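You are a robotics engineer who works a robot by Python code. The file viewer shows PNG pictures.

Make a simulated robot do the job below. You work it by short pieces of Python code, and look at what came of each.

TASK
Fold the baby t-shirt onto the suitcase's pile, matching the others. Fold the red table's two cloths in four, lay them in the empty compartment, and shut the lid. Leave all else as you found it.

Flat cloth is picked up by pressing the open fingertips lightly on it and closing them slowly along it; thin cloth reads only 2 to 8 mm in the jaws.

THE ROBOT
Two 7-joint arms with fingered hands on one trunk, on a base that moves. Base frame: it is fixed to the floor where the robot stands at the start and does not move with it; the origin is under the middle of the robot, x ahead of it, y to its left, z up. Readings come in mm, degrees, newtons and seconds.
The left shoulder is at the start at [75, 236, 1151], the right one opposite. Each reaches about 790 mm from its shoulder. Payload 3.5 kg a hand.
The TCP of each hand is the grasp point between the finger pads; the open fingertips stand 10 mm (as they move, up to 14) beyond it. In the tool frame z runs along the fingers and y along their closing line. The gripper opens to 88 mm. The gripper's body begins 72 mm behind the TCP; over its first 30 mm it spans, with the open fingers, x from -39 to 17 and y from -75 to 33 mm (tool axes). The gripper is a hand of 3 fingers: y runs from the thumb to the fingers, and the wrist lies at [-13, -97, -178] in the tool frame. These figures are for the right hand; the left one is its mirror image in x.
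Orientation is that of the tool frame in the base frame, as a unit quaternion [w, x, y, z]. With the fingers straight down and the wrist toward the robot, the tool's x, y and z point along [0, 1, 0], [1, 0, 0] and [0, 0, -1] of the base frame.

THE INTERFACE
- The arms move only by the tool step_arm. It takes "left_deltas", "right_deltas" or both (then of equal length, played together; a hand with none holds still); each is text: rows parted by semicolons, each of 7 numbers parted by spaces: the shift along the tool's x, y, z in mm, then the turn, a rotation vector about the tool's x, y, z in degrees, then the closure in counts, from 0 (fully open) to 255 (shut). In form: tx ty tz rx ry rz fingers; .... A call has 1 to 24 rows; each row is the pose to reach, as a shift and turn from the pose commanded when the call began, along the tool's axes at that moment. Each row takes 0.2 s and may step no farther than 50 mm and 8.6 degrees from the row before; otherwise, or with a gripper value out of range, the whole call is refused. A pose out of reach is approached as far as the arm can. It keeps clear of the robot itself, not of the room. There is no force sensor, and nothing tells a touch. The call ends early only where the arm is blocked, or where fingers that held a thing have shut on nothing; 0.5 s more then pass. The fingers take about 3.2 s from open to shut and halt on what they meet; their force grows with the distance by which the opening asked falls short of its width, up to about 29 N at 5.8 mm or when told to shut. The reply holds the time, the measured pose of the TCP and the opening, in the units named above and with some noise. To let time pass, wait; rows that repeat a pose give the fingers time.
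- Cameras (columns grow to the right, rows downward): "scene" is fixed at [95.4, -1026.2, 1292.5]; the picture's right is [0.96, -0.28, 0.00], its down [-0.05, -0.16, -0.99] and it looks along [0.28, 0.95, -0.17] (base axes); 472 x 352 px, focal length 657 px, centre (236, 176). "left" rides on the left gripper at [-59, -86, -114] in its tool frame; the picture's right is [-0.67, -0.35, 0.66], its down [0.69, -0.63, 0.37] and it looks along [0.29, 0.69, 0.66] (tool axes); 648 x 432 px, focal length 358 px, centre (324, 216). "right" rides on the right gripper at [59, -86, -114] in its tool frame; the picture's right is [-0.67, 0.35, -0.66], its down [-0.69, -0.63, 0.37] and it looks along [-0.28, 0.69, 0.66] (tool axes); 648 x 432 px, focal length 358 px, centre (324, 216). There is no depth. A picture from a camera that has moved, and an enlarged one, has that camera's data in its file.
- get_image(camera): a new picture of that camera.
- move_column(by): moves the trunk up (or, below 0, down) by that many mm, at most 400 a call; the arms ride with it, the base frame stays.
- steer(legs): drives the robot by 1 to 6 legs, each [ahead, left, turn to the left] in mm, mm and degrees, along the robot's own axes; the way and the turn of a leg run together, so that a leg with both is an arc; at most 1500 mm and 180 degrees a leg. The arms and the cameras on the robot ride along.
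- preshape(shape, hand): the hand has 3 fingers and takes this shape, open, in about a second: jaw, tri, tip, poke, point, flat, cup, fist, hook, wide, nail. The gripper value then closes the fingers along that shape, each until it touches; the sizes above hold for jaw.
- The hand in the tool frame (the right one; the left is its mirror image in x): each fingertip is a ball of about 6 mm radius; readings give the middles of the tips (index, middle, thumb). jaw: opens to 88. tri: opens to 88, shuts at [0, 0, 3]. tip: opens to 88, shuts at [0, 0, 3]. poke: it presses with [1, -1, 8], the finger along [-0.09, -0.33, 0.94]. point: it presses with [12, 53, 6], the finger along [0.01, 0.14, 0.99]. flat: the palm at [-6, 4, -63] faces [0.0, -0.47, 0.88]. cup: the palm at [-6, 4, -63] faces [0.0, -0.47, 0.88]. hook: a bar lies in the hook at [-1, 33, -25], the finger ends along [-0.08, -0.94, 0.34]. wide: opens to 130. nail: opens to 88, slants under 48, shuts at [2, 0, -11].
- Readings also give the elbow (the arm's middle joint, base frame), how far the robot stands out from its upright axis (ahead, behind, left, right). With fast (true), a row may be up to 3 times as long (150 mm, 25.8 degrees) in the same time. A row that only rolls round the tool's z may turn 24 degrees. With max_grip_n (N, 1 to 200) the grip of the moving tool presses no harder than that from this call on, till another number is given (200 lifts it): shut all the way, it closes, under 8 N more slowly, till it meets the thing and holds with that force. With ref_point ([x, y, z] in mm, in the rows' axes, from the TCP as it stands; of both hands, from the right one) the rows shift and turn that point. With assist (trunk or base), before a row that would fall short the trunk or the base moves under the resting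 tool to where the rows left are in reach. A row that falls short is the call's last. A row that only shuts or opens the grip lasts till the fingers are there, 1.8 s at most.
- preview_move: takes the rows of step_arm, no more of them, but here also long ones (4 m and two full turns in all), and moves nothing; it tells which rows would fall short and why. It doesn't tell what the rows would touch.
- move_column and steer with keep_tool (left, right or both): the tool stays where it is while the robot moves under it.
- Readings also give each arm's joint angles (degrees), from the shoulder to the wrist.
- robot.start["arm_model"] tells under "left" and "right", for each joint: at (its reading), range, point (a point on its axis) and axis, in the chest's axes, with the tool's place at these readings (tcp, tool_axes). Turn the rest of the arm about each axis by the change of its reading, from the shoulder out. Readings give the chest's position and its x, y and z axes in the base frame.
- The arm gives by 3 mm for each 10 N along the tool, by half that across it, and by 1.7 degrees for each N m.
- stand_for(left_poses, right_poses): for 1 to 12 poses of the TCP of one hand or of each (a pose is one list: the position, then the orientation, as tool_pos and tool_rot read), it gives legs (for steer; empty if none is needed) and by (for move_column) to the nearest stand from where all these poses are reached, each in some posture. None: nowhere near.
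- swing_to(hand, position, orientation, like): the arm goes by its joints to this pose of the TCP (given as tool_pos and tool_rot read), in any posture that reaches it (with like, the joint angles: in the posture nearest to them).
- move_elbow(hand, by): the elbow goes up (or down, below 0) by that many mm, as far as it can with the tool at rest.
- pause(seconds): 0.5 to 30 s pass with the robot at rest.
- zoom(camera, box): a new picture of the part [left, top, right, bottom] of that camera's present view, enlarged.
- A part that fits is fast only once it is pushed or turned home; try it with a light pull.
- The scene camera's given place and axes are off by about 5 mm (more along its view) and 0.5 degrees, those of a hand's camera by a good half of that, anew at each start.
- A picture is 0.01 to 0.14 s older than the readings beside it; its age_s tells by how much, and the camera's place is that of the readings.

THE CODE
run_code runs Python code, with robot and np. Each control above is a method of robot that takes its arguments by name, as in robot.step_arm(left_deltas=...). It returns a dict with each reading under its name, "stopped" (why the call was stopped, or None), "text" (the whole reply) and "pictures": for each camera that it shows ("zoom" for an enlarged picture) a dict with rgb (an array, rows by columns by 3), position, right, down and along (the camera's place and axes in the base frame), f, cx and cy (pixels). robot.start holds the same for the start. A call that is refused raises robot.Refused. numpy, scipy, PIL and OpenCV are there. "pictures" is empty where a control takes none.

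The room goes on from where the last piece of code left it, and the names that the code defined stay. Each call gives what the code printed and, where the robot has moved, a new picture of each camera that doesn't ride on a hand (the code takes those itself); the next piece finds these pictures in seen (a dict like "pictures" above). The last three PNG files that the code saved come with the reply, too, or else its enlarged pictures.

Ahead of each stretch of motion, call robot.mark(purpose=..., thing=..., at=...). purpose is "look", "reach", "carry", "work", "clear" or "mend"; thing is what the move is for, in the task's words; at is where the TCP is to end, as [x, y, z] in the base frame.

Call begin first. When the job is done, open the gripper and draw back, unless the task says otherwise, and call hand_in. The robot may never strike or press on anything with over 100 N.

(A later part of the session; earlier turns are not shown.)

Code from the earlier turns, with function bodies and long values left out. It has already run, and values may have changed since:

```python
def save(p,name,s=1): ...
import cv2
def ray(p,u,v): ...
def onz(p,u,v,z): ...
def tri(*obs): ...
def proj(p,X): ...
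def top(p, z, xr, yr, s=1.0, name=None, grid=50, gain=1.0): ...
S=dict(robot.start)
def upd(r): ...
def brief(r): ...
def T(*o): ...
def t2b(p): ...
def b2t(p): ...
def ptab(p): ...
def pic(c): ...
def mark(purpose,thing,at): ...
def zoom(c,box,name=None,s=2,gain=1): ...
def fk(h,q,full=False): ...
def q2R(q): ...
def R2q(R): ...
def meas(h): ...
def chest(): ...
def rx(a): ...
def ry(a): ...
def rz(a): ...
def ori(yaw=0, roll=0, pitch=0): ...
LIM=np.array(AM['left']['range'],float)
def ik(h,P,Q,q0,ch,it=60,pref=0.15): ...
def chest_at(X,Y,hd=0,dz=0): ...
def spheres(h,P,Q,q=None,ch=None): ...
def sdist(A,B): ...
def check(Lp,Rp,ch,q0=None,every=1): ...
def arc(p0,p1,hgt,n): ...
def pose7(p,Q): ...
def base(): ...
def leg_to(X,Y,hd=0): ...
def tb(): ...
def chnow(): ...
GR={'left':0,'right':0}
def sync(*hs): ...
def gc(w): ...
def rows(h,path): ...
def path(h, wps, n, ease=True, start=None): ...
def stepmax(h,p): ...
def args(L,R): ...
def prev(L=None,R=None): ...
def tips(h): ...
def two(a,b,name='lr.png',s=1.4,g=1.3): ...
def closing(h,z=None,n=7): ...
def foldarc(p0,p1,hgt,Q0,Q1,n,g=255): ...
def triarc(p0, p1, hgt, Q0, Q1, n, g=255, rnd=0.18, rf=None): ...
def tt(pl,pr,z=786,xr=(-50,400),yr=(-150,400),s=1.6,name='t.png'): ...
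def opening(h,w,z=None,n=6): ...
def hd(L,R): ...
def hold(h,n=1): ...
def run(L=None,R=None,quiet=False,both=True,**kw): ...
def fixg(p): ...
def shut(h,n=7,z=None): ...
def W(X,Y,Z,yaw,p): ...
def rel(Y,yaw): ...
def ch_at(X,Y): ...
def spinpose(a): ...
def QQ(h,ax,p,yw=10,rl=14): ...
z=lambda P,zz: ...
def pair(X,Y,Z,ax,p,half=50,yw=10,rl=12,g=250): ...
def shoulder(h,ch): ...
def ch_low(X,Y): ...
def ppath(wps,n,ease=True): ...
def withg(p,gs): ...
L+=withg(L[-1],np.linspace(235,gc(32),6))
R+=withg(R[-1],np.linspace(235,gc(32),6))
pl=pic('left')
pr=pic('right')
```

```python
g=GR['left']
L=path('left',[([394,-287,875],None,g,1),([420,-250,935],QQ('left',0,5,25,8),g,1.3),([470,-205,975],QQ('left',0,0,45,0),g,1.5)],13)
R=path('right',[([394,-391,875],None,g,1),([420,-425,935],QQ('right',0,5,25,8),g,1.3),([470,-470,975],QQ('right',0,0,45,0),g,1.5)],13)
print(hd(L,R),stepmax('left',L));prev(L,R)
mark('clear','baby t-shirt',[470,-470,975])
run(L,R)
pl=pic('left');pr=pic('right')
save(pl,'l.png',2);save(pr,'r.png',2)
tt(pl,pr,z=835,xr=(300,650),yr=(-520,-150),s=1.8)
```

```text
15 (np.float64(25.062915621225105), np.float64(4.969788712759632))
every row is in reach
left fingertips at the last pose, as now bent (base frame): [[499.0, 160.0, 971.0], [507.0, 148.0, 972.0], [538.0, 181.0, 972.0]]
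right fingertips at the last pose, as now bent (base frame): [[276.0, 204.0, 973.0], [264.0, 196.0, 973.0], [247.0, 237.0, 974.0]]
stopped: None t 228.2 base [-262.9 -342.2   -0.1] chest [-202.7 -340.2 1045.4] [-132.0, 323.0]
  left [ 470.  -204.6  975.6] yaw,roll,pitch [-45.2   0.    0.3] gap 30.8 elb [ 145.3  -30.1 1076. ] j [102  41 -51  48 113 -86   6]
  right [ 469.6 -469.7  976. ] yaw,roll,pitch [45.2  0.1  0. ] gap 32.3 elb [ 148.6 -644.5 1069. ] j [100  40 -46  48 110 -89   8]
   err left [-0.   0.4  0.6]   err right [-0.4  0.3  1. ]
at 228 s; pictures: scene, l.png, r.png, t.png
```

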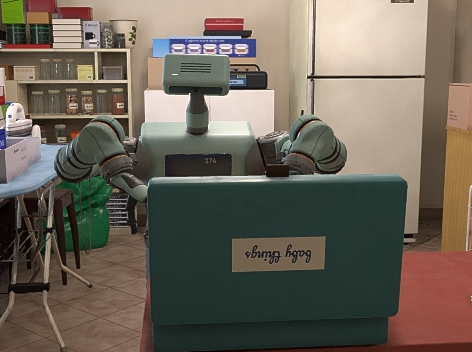

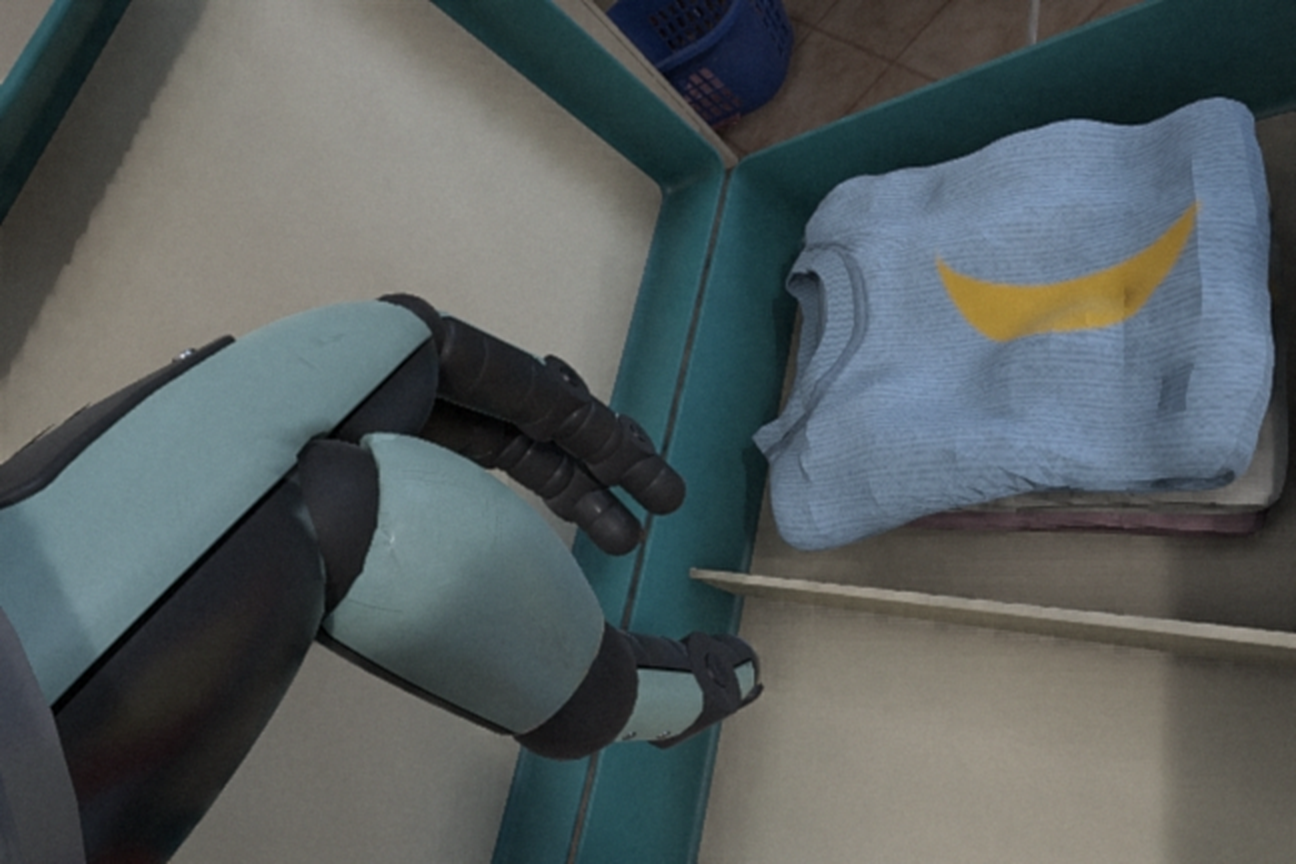

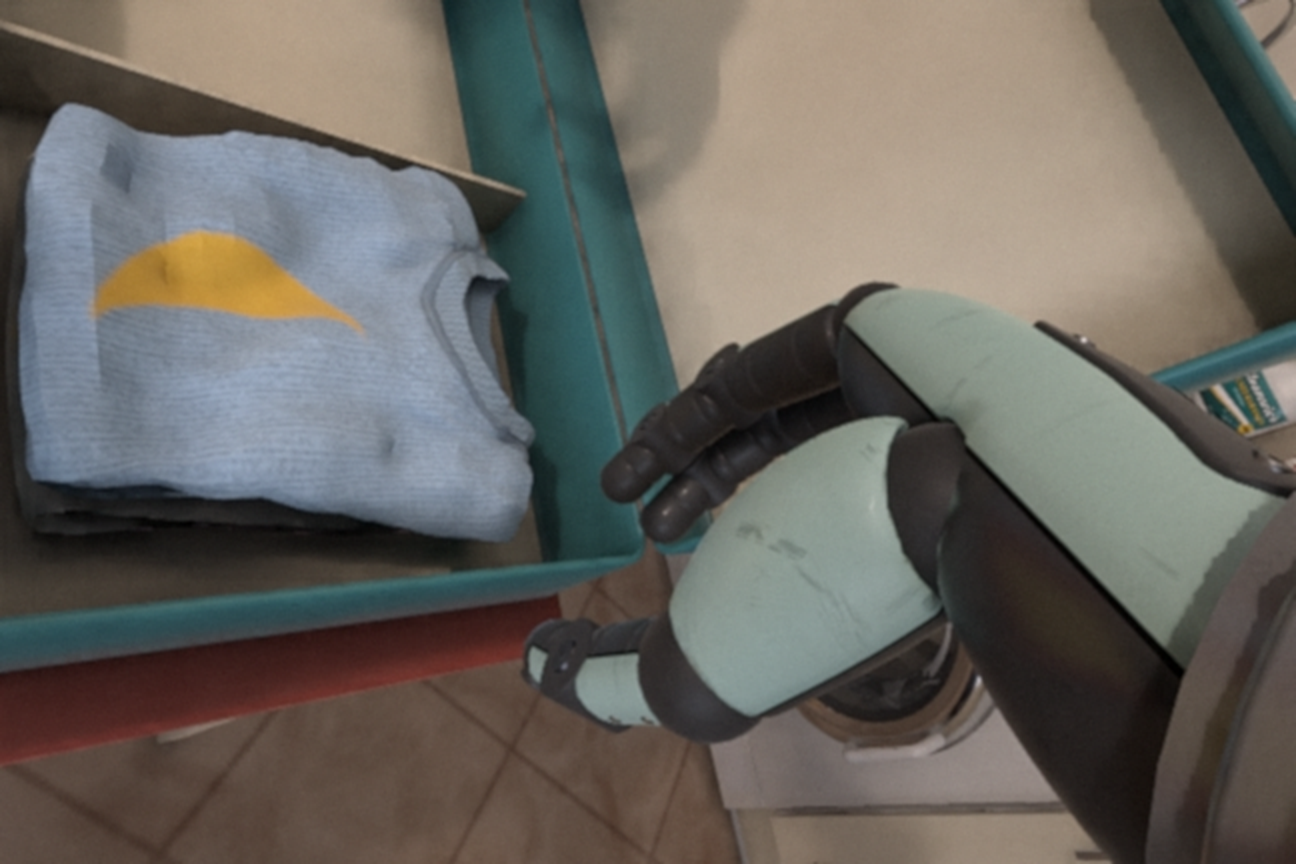

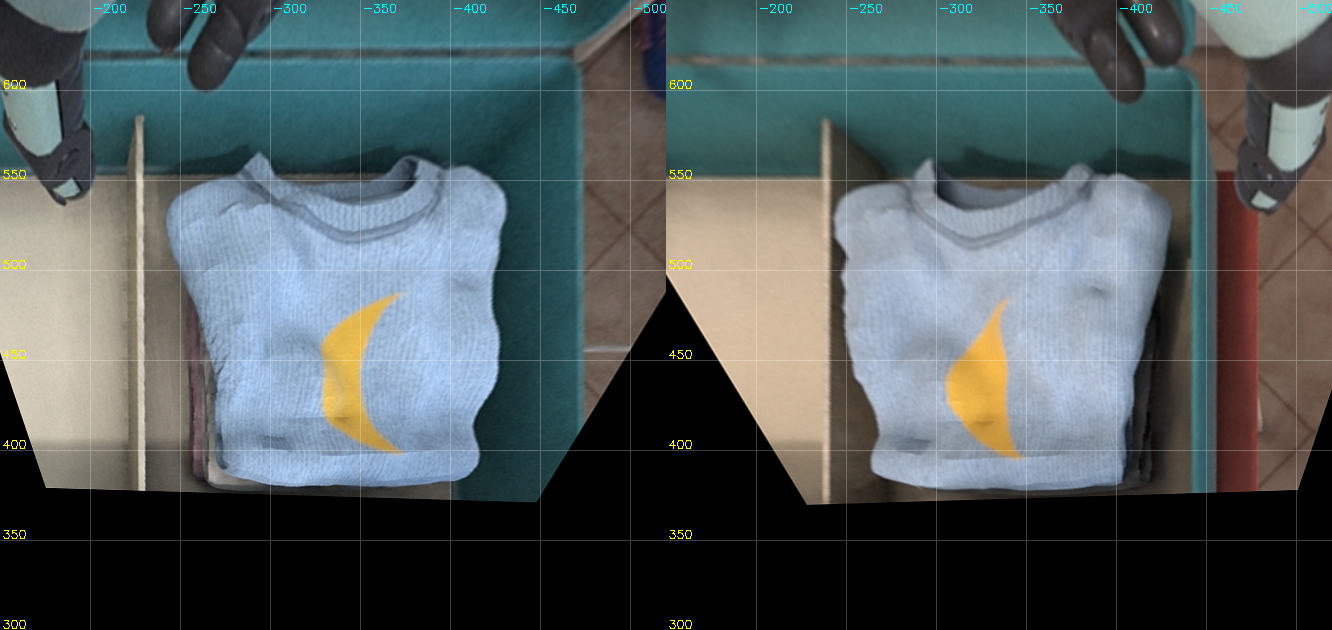

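```python
zl=zoom('left',[360,35,648,300],'zl.png',2,1.5)
zr=zoom('right',[0,40,290,300],'zr.png',2,1.3)
T((pl,937,258),(pr,362,332));T((pl,1196,204),(pr,96,316));T((pl,755,438),(pr,508,280));T((pl,787,285),(pr,532,432));T((pl,1000,340),(pr,235,235))
for zz in (815,825,835): print(zz,[np.round(onz(pl,u/2,v/2,zz)[:2]) for u,v in[(810,548),(900,527),(1000,497),(1230,480)]],[np.round(onz(pr,u/2,v/2,zz)[:2]) for u,v in[(500,540),(400,527),(280,505),(40,480)]])
print('pile side',[np.round(onz(pl,u/2,v/2,790)[:2]) for u,v in[(915,527),(1250,530)]],[np.round(onz(pr,u/2,v/2,790)[:2]) for u,v in[(380,535),(40,530)]])
```

```text
[ 473.5 -353.7  860. ] [1.6, 1.6]
[ 395.2 -357.9  854.3] [1.1, 1.1]
[ 565.3 -294.5  831.3] [1.2, 1.2]
[ 563.4 -377.7  830.9] [2.0, 2.0]
[ 442.  -316.8  854.8] [8.8, 8.8]
815 [array([ 538., -248.]), array([ 498., -259.]), array([ 460., -273.]), array([ 392., -280.])] [array([ 544., -425.]), array([ 498., -417.]), array([ 453., -406.]), array([ 385., -396.])]
825 [array([ 532., -245.]), array([ 493., -257.]), array([ 457., -270.]), array([ 392., -276.])] [array([ 538., -428.]), array([ 493., -419.]), array([ 450., -409.]), array([ 384., -400.])]
835 [array([ 525., -243.]), array([ 488., -254.]), array([ 454., -266.]), array([ 391., -273.])] [array([ 531., -430.]), array([ 489., -422.]), array([ 447., -412.]), array([ 384., -403.])]
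pile side [array([ 503., -266.]), array([ 390., -271.])] [array([ 501., -413.]), array([ 387., -405.])]
at 228 s; pictures: zl.png, zr.png
```

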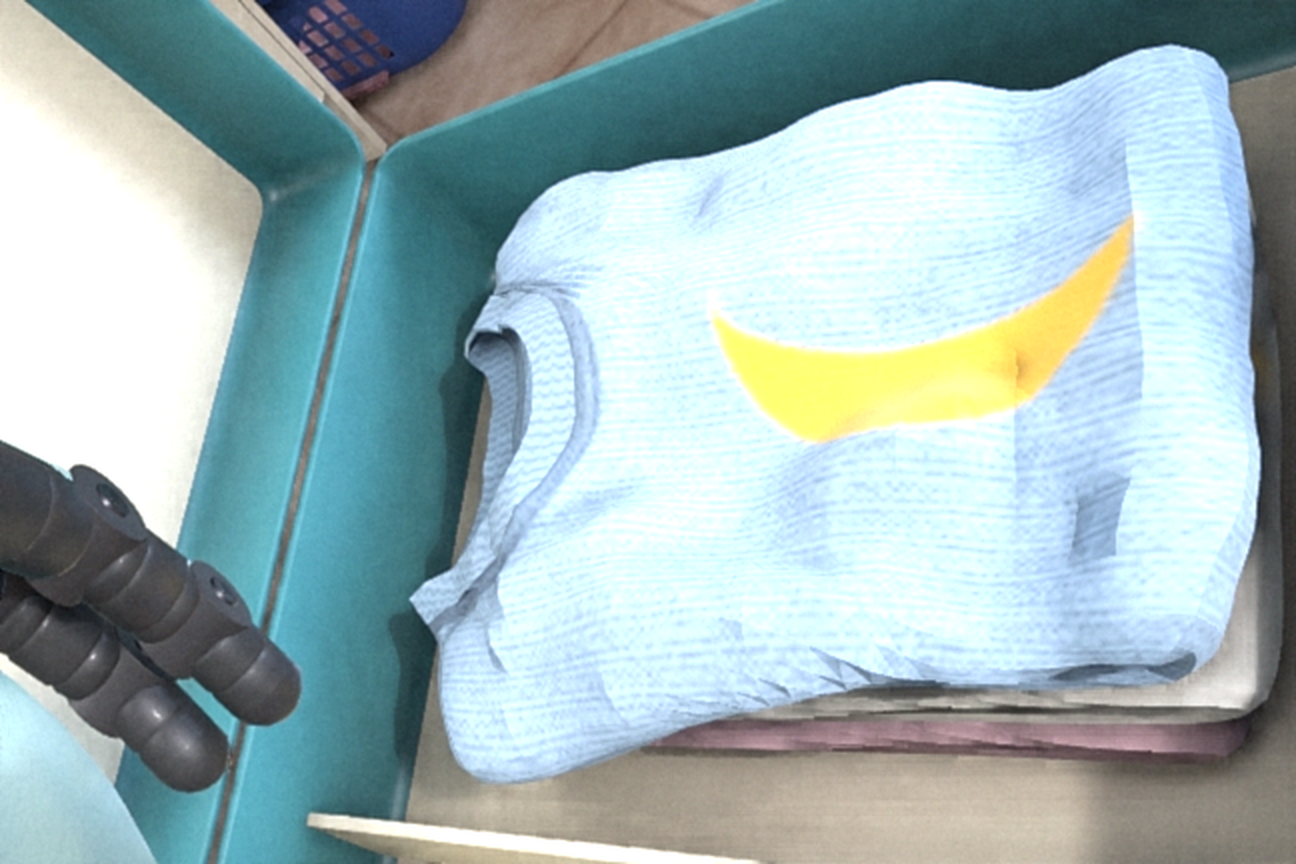

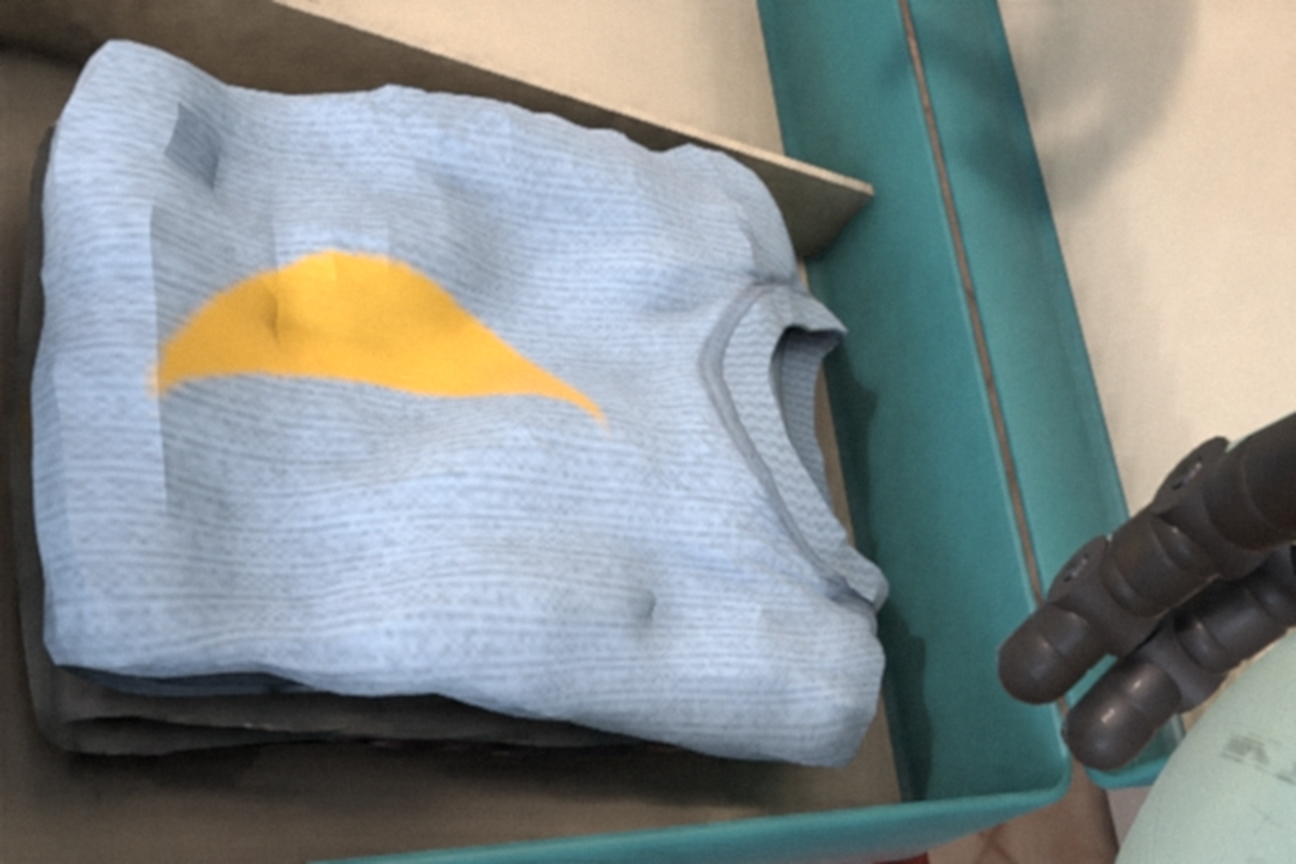

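```python
T((zl,705,210),(zr,650,605))   # dimple
T((zl,497,290),(zr,872,612))   # right collar seam
T((zl,442,635),(zr,798,287))   # left collar seam
T((zl,497,665),(zr,742,228))   # left shoulder seam
T((zl,595,390),(zr,706,385))
T((zl,480,778),(zr,715,150))
T((zl,575,175),(zr,850,762))
T((zl,1090,520),(zr,195,150))
# plane sweep with both zooms
def sweep(pa,pb,zs,xr,yr,s=1.0,win=15):
    sc=[]
    for zz in zs:
        A=top(pa,zz,xr,yr,s,None,0).astype(np.float32).mean(2);B=top(pb,zz,xr,yr,s,None,0).astype(np.float32).mean(2)
        A-=cv2.GaussianBlur(A,(0,0),3);B-=cv2.GaussianBlur(B,(0,0),3)
        f=lambda I:cv2.GaussianBlur(I,(0,0),win/2)
        sc.append(f(A*B)/np.sqrt(f(A*A)*f(B*B)+1e-3))
    sc=np.array(sc);return np.array(zs)[sc.argmax(0)],sc.max(0)
zl0=zoom('left',[360,35,648,300]);zr0=zoom('right',[0,40,290,300])
H,Cq=sweep(zl0,zr0,np.arange(805,875,1.),(370,580),(-440,-230),2,24)
np.set_printoptions(linewidth=200)
print('Y',np.arange(-240,-440,-15))
for X in range(560,375,-15): print(X,' '.join(f"{H[(580-X)*2,(-230-Y)*2]:.0f}{'*' if Cq[(580-X)*2,(-230-Y)*2]>0.35 else ' '}" for Y in range(-240,-440,-15)))
```

```text
[ 484.6 -393.2  847.7] [1.2, 1.2]
[ 549.7 -390.2  840.7] [1.3, 1.3]
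[ 551.3 -282.7  832.9] [1.9, 1.9]
[ 529.9 -272.1  838.8] [0.5, 0.5]
[ 502.1 -338.3  856.9] [1.6, 1.6]
[ 529.3 -242.6  835.7] [2.1, 2.1]
[ 534.8 -430.2  836.6] [0.9, 0.9]
[ 402.  -297.7  847.5] [1.4, 1.4]
Y [-240 -255 -270 -285 -300 -315 -330 -345 -360 -375 -390 -405 -420 -435]
560 825* 833  828  830* 837  848  856  864  829  829  842  847  874  874 
545 825* 835* 827  860  830  830  818  821  849  841  856  847  846  827 
530 825* 835  839  837  830  830  810  843  849* 849  805  805  823  835*
515 825* 832  813  815  873  857  861  846  853  838  831  808  834* 834*
500 825* 811  838  808  854  857  810  862  827  837  873  851  834* 834*
485 815* 839  833  810  810  810  820  833  815  845  821* 821  836* 836 
470 816* 844* 845  841  810  837  841  818  852  813  829  807  873  874*
455 814* 838  811  841  844  861  841  826  864  856  817  845  845* 840 
440 837  846  846  807  857  851  866  844  839  805  873  848  867* 841 
425 805* 805  855  867  855  871  839  846  857  805  836  841  809  809*
410 805  826  833  808  873  806  870  813  813  870  808  843  861  830 
395 810  829* 836  844  855  865  817  817  818  810  819  843  832  814*
380 818  842  823  846* 848* 872  874  856  859  813* 823  851  852  821
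at 228 s; pictures: 293_zoom.png, 294_zoom.png
```

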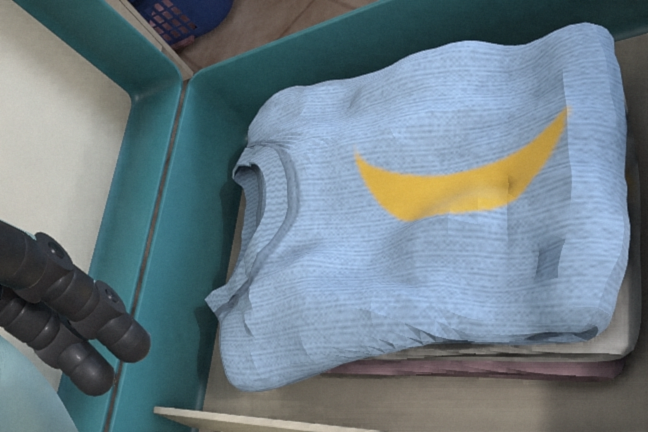

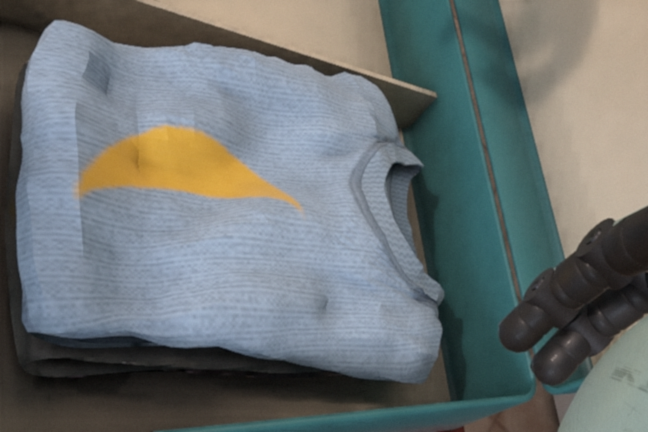

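```python
g=gc(14)
QR=QQ('right',0,10,3,0);QL=QQ('left',0,10,15,18)
R=path('right',[([512,-422,895],QR,g,3),([522,-419,836],QR,g,2)],11);L=path('left',[([512,-238,895],QL,g,3),([520,-246,833],QL,g,2)],11)
R2=path('right',[([522,-392,836],QR,g)],6,start=R[-1]);L2=path('left',[([520,-275,834],QL,g)],6,start=L[-1])
print(hd(L+L2,R+R2),stepmax('left',L),stepmax('right',R));prev(L+L2,R+R2)
```

```text
16 (np.float64(18.377223226542398), np.float64(6.682008170959197)) (np.float64(19.12028513952073), np.float64(8.565564885554389))
every row is in reach
left fingertips at the last pose, as now bent (base frame): [[426.0, 115.0, 836.0], [439.0, 108.0, 833.0], [450.0, 152.0, 828.0]]
right fingertips at the last pose, as now bent (base frame): [[328.0, 130.0, 838.0], [314.0, 132.0, 838.0], [329.0, 174.0, 831.0]]
at 228 s; pictures: scene
```

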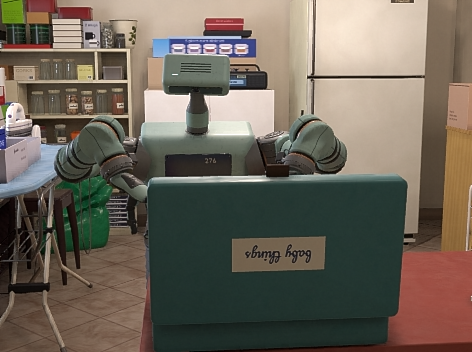

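```python
R=path('right',[([512,-422,895],QR,g,3),([522,-419,836],QR,g,2)],12);L=path('left',[([512,-242,895],QL,g,3),([520,-250,834],QL,g,2)],12)
mark('reach','baby t-shirt',[522,-419,836])
run(L,R)
pl=pic('left');pr=pic('right')
save(pl,'l0.png',1);
R2=path('right',[([522,-393,836],QR,g)],6);L2=path('left',[([520,-277,835],QL,g)],6)
mark('work','baby t-shirt',[522,-393,836])
run(L2,R2)
pl=pic('left');pr=pic('right')
save(pl,'l.png',2);save(pr,'r.png',2)
```

```text
stopped: None t 231.8 base [-262.9 -342.2   -0.1] chest [-202.9 -340.  1045.4] [-132.0, 323.0]
  left [ 519.8 -249.5  834.8] yaw,roll,pitch [-15.3 -15.5   9.9] gap 10.6 elb [145.6 -47.3 996. ] j [ 89  34 -58  46  90 -48  28]
  right [ 522.1 -418.3  836.8] yaw,roll,pitch [ 3.2 -0.6  9.9] gap 13.7 elb [ 153.8 -597.7 1008. ] j [ 94  29 -64  50  63 -63  65]
   err left [-0.2  0.5  0.8]   err right [0.1 0.7 0.8]
stopped: None t 234.0 base [-262.9 -342.2   -0.1] chest [-202.8 -340.  1045.4] [-132.0, 323.0]
  left [ 519.8 -276.2  835.5] yaw,roll,pitch [-15.3 -15.5   9.8] gap 14.8 elb [149.4 -67.  997. ] j [ 90  30 -58  44  88 -47  30]
  right [ 522.  -392.6  836.8] yaw,roll,pitch [ 3.2 -0.6  9.9] gap 13.7 elb [ 155.3 -574.  1009. ] j [ 95  25 -64  46  62 -63  66]
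   err left [-0.2  0.8  0.5]   err right [-0.   0.4  0.8]
at 235 s; pictures: scene, l0.png, l.png, r.png
```

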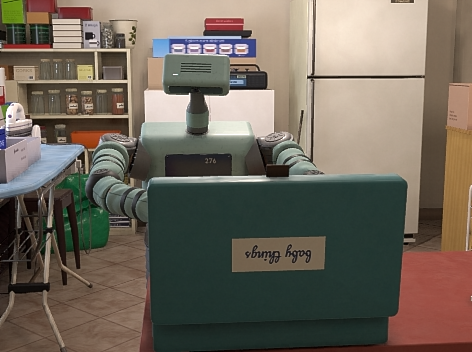

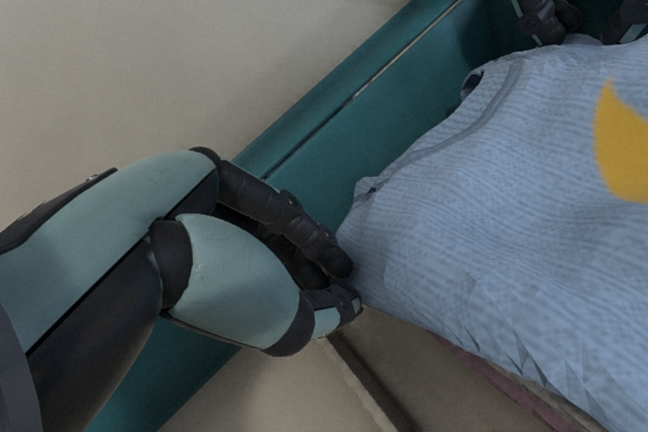

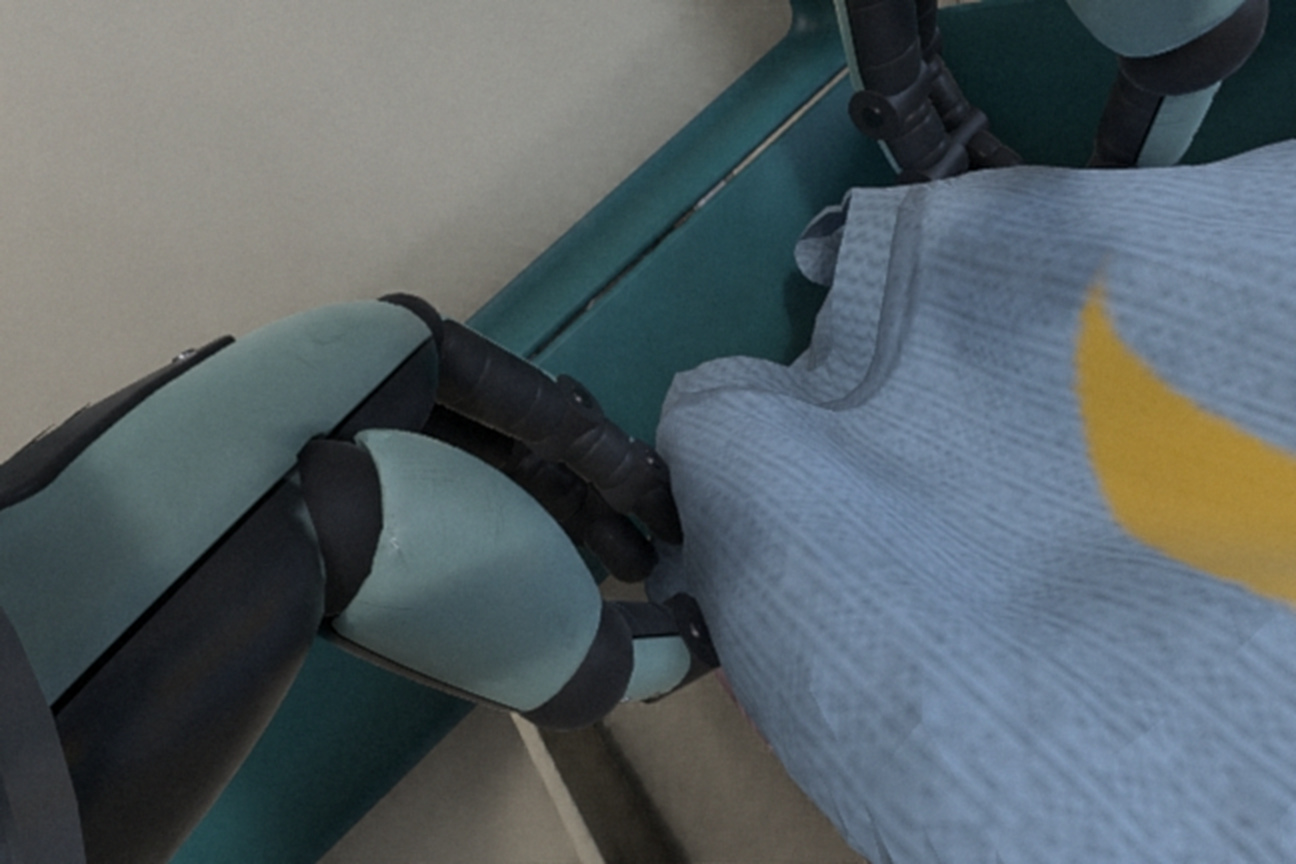

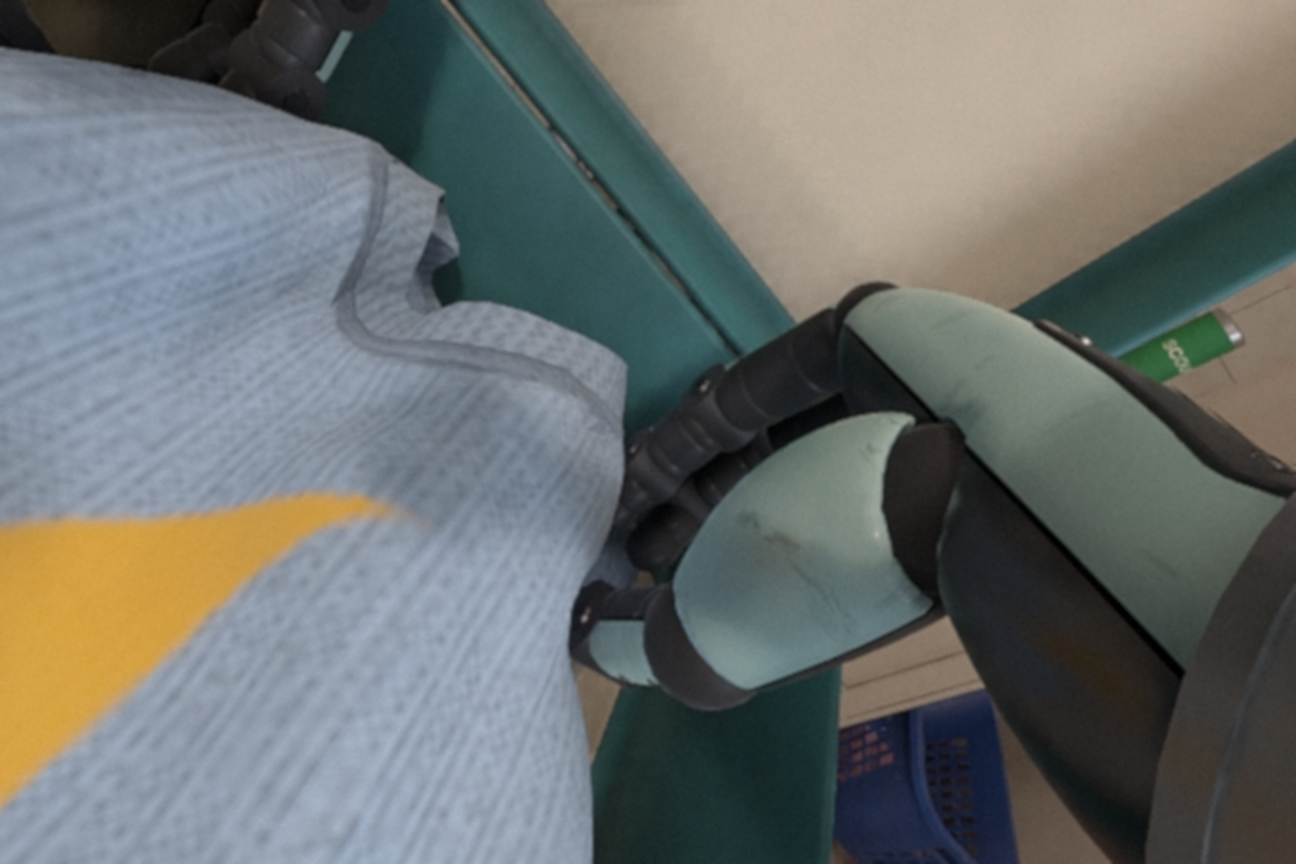

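```python
g=gc(26)
L=path('left',[([518,-268,880],None,gc(20),1),([470,-215,950],QQ('left',0,5,35,8),g,1.6)],10)
R=path('right',[([520,-400,882],None,gc(20),1),([470,-455,950],QQ('right',0,5,35,8),g,1.6)],10)
print(hd(L,R),stepmax('right',R))
mark('clear','baby t-shirt',[470,-455,950])
run(L,R)
pl=pic('left');pr=pic('right')
save(pl,'l.png',2);save(pr,'r.png',2)
tt(pl,pr,z=835,xr=(300,650),yr=(-520,-150),s=1.8)
```

```text
16 (np.float64(20.544550297503093), np.float64(7.12219327103277))
stopped: None t 237.9 base [-262.9 -342.2   -0.1] chest [-203.3 -340.3 1046.3] [-132.0, 323.0]
  left [ 468.6 -214.5  950.8] yaw,roll,pitch [-35.   -4.9   4. ] gap 25.5 elb [ 138.4   -4.9 1058. ] j [ 97  45 -54  58 108 -75  19]
  right [ 468.6 -454.8  951. ] yaw,roll,pitch [35.   4.9  4.5] gap 23.6 elb [ 141.9 -668.2 1047. ] j [ 95  43 -48  59 103 -77  21]
   err left [-1.4  0.5  0.8]   err right [-1.4  0.2  1. ]
at 238 s; pictures: scene, l.png, r.png, t.png
```

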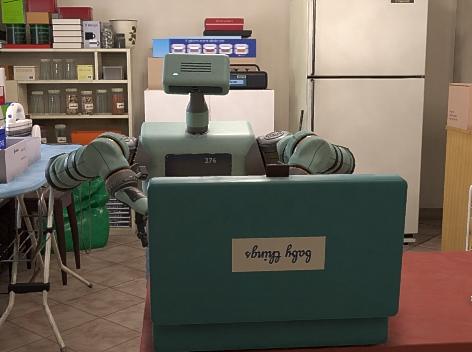

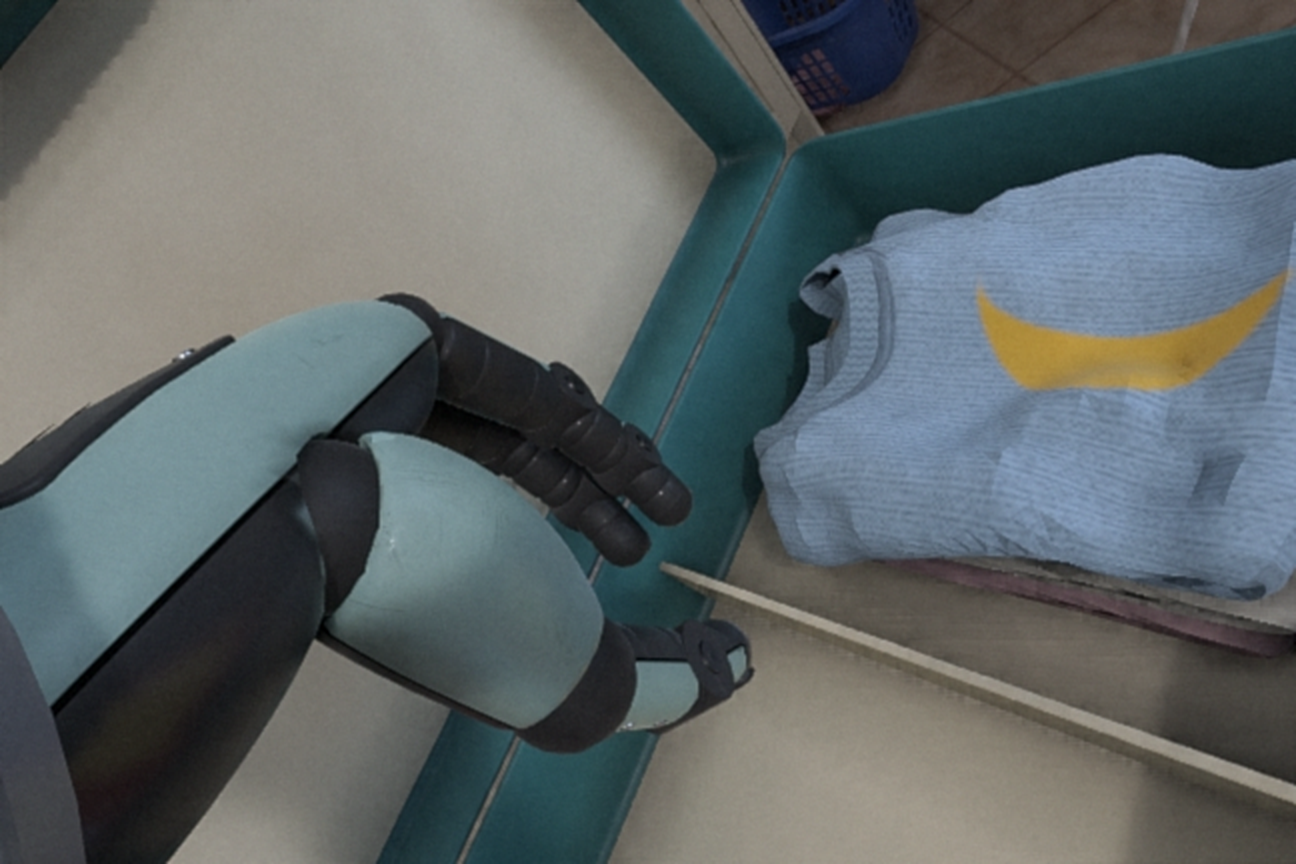

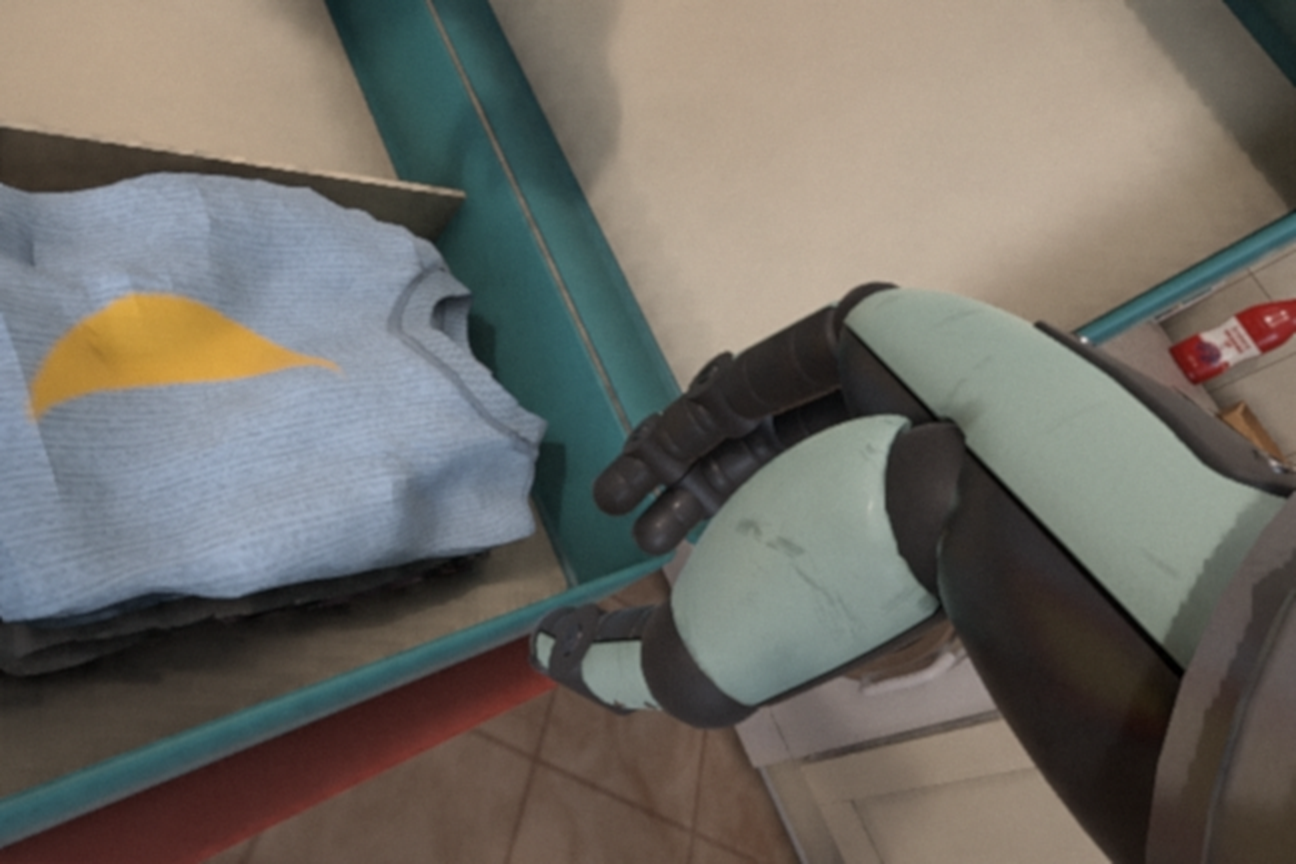

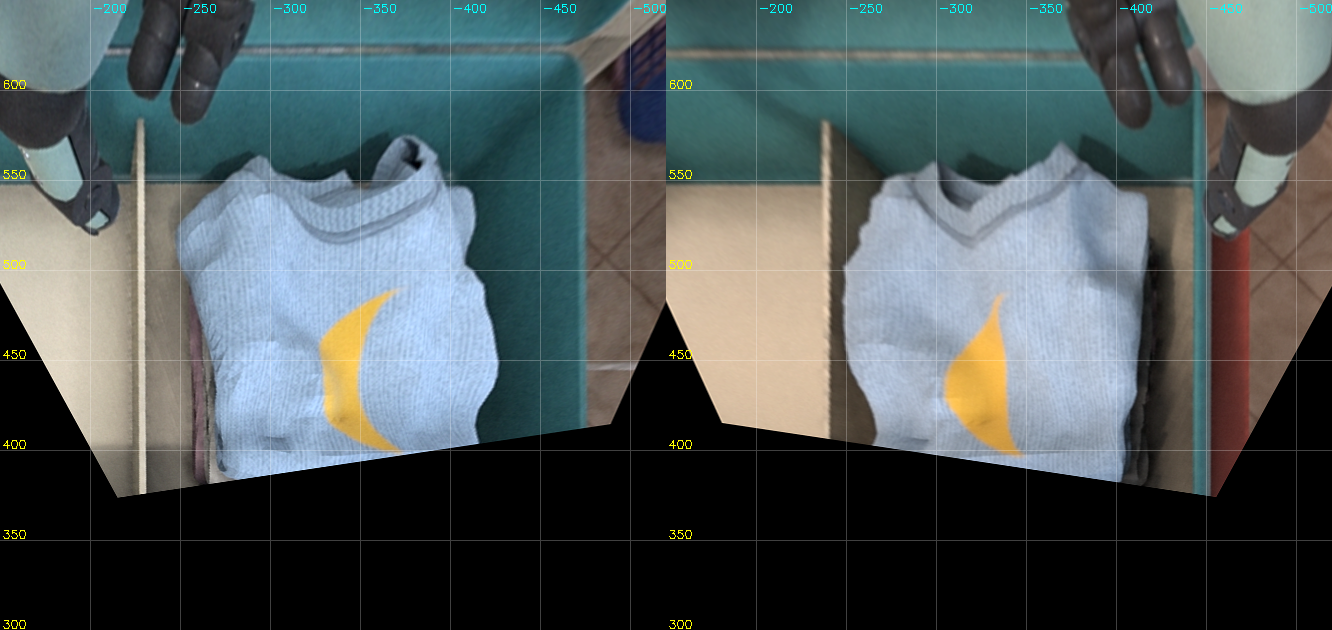

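```python
pl=pic('left');pr=pic('right')
T((pl,977,285),(pr,342,372));T((pl,885,372),(pr,392,326));T((pl,755,438),(pr,470,293));T((pl,1030,390),(pr,175,294));T((pl,918,210),(pr,530,535))
for zz in (815,825): print(zz,[np.round(onz(pl,u/2,v/2,zz)[:2]) for u,v in[(825,566),(900,558),(1010,557),(1250,597)]],[np.round(onz(pr,u/2,v/2,zz)[:2]) for u,v in[(532,535),(420,558),(240,597),(20,620)]])
print(base(),meas('left')[0],meas('right')[0],S['left_joint angles'],S['right_joint angles'])
tt(pl,pr,z=790,xr=(300,650),yr=(-520,50),s=1.2)
```

```text
[ 474.7 -352.3  860.5] [1.1, 1.1]
[ 507.5 -324.7  845.7] [0.2, 0.2]
[ 565.7 -295.5  830.4] [1.3, 1.3]
[ 442.5 -315.6  853.7] [7.6, 7.6]
[ 534.7 -417.1  833.7] [3.9, 3.9]
815 [array([ 521., -252.]), array([ 492., -263.]), array([ 456., -273.]), array([ 393., -278.])] [array([ 555., -413.]), array([ 502., -409.]), array([ 439., -406.]), array([ 388., -397.])]
825 [array([ 514., -250.]), array([ 487., -261.]), array([ 452., -271.]), array([ 392., -275.])] [array([ 547., -415.]), array([ 496., -412.]), array([ 436., -409.]), array([ 387., -400.])]
(np.float64(-262.93644300167574), np.float64(-342.19369798642765), np.float64(-0.09999999999999432)) [ 468.6 -214.5  950.8] [ 468.6 -454.8  951. ] [96.7, 45.0, -53.5, 58.2, 107.5, -74.7, 18.6] [94.8, 43.1, -48.4, 59.0, 103.2, -77.2, 20.9]
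at 238 s; pictures: t.png
```

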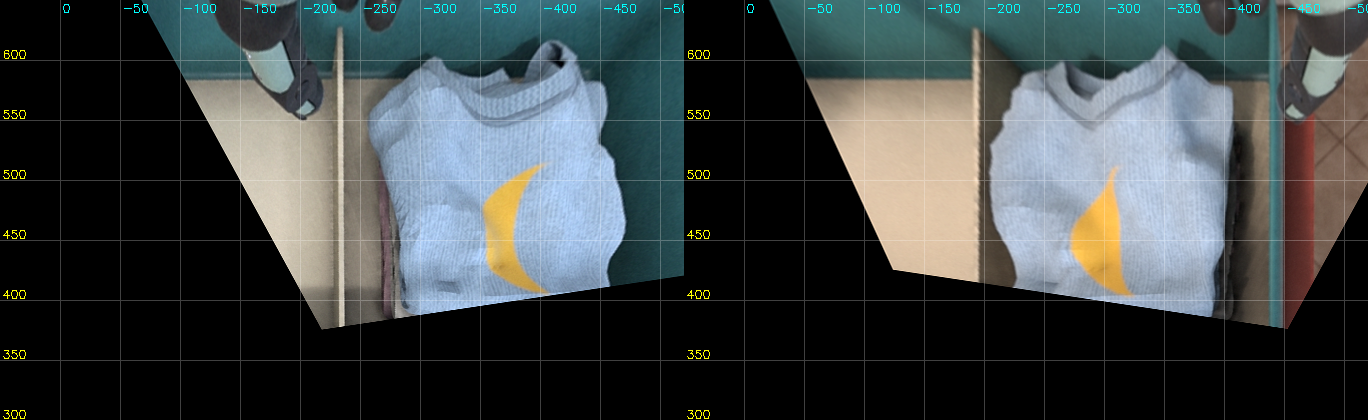

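```python
def SW(h,X,Y,Z,t,dy=0):
    # sideways pinch; t>0: wrists lean to the right (-Y)
    return (np.array([X,Y,Z],float),rx(t)@ori((90+dy) if h=='right' else (-90+dy)))
print((rx(10)@np.array([0,0,1.])))
for B in[(-340,-295),(-360,-295)]:
    print(B)
    ps=[(-398,900,10),(-398,795,12),(-340,870,5),(-285,920,-5),(-220,890,-20),(-178,815,-30)]
    Lp=[SW('left',248,y,zz,t,15) for y,zz,t in ps];Rp=[SW('right',38,y,zz,t,-15) for y,zz,t in ps]
    check(Lp,Rp,ch_low(*B))
print(LIM)
```

```text
[ 0.  -0.2  1. ]
(-340, -295)
0 l e0 q[100  18 -53  63 107 -93  13] mg41 el[  78 -102 1027] | r e0 q[ 60  74 -33 140 110 -65  20] mg4 el[ -68 -790  999] | d95
1 l e0 q[ 90  14 -56  60  96 -84   7] mg37 el[  67 -108  969] | r e0 q[ 42  67 -38 136  92 -57   8] mg8 el[-101 -787  925] | d95
2 l e0 q[ 89  28 -49  76 105 -89  11] mg51 el[ 72 -33 985] | r e0 q[ 70  58 -46 138  96 -75  37] mg6 el[  -5 -729  968] | d95
3 l e0 q[ 84  39 -39  85 113 -89   7] mg51 el[ 59  27 982] | r e0 q[ 96  47 -57 129 107 -86  53] mg15 el[  57 -646 1049] | d95
4 l e0 q[ 65  42 -24  88 118 -84  -8] mg46 el[ 13  77 914] | r e0 q[110  29 -72 112 111 -93  59] mg32 el[  78 -533 1086] | d95
5 l e0 q[ 51  35 -11  82 122 -87 -26] mg42 el[-32  71 847] | r e0 q[109  13 -81  96 109 -95  58] mg36 el[  70 -454 1054] | d93
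(-360, -295)
0 l e0 q[101  15 -50  54 106 -94   8] mg38 el[  55 -119 1028] | r e0 q[ 61  73 -34 136 112 -66  17] mg8 el[ -80 -784  996] | d95
1 l e0 q[ 92  11 -53  51  95 -84   1] mg34 el[  45 -126  972] | r e0 q[ 45  65 -38 132  95 -58   5] mg12 el[-111 -781  924] | d95
2 l e0 q[ 89  25 -46  69 104 -91   6] mg48 el[ 53 -49 983] | r e0 q[ 71  58 -46 134  98 -74  33] mg10 el[ -23 -727  971] | d95
3 l e0 q[ 84  35 -37  78 112 -92   4] mg52 el[ 43  11 979] | r e0 q[ 95  48 -57 125 108 -85  48] mg19 el[  37 -647 1048] | d95
4 l e0 q[ 67  39 -22  82 118 -88 -10] mg46 el[  2  59 914] | r e0 q[109  29 -71 108 111 -93  55] mg36 el[  58 -535 1081] | d95
5 l e0 q[ 54  32  -9  75 121 -91 -27] mg43 el[-38  53 851] | r e0 q[108  13 -80  92 109 -95  54] mg36 el[  50 -457 1049] | d82
[[ -66.  170.]
 [ -23.  147.]
 [-147.  147.]
 [   2.  144.]
 [-164.  164.]
 [-164.  164.]
 [-172.  172.]]
at 238 s; pictures: none, as the robot has not moved
```

```python
mark('reach','yellow cloth',[38,-400,900])
r=upd(robot.steer(legs=[leg_to(-362,-297)]));sync();print(r['stopped'],base())
g=gc(30)
Lw=SW('left',240,-385,905,10,15);Rw=SW('right',45,-395,900,10,-15)
R=path('right',[([200,-420,935],None if 0 else ori(55,5,5),g,1),(*Rw,g,1)],14)
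L=path('left',[([300,-235,940],ori(-52,0,0),g,1),(*Lw,g,1)],14)
print(hd(L,R),stepmax('left',L),stepmax('right',R));prev(L,R)
run(L,R)
pl=pic('left');pr=pic('right')
save(pl,'l.png',2);save(pr,'r.png',2)
tt(pl,pr,z=786,xr=(-40,360),yr=(-480,-100),s=1.7)
```

```text
None (np.float64(-360.59700922251204), np.float64(-297.2500242889469), np.float64(0.4000000000000057))
88 (np.float64(27.739905163743277), np.float64(4.676699470571049)) (np.float64(30.80656379938198), np.float64(3.762604375474899))
every row is in reach
left fingertips at the last pose, as now bent (base frame): [[368.0, 431.0, 898.0], [369.0, 417.0, 899.0], [405.0, 429.0, 906.0]]
right fingertips at the last pose, as now bent (base frame): [[431.0, 618.0, 900.0], [426.0, 606.0, 898.0], [396.0, 630.0, 893.0]]
stopped: None t 243.7 base [-360.5 -297.3    0.4] chest [-303.7 -297.  1046.3] [-132.0, 323.0]
  left [ 240.1 -384.9  904.6] yaw,roll,pitch [-74.8   2.7  -9.6] gap 30.4 elb [  55.1  -90.2 1050.1] j [103  21 -60  61 112 -88   9]
  right [  44.5 -395.   899.1] yaw,roll,pitch [74.8  2.6  9.5] gap 29.3 elb [ -78.8 -780.  1001. ] j [ 62  73 -35 135 111 -65  16]
   err left [ 0.1  0.1 -0.4]   err right [-0.5 -0.  -0.9]
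at 244 s; pictures: scene, l.png, r.png, t.png
```

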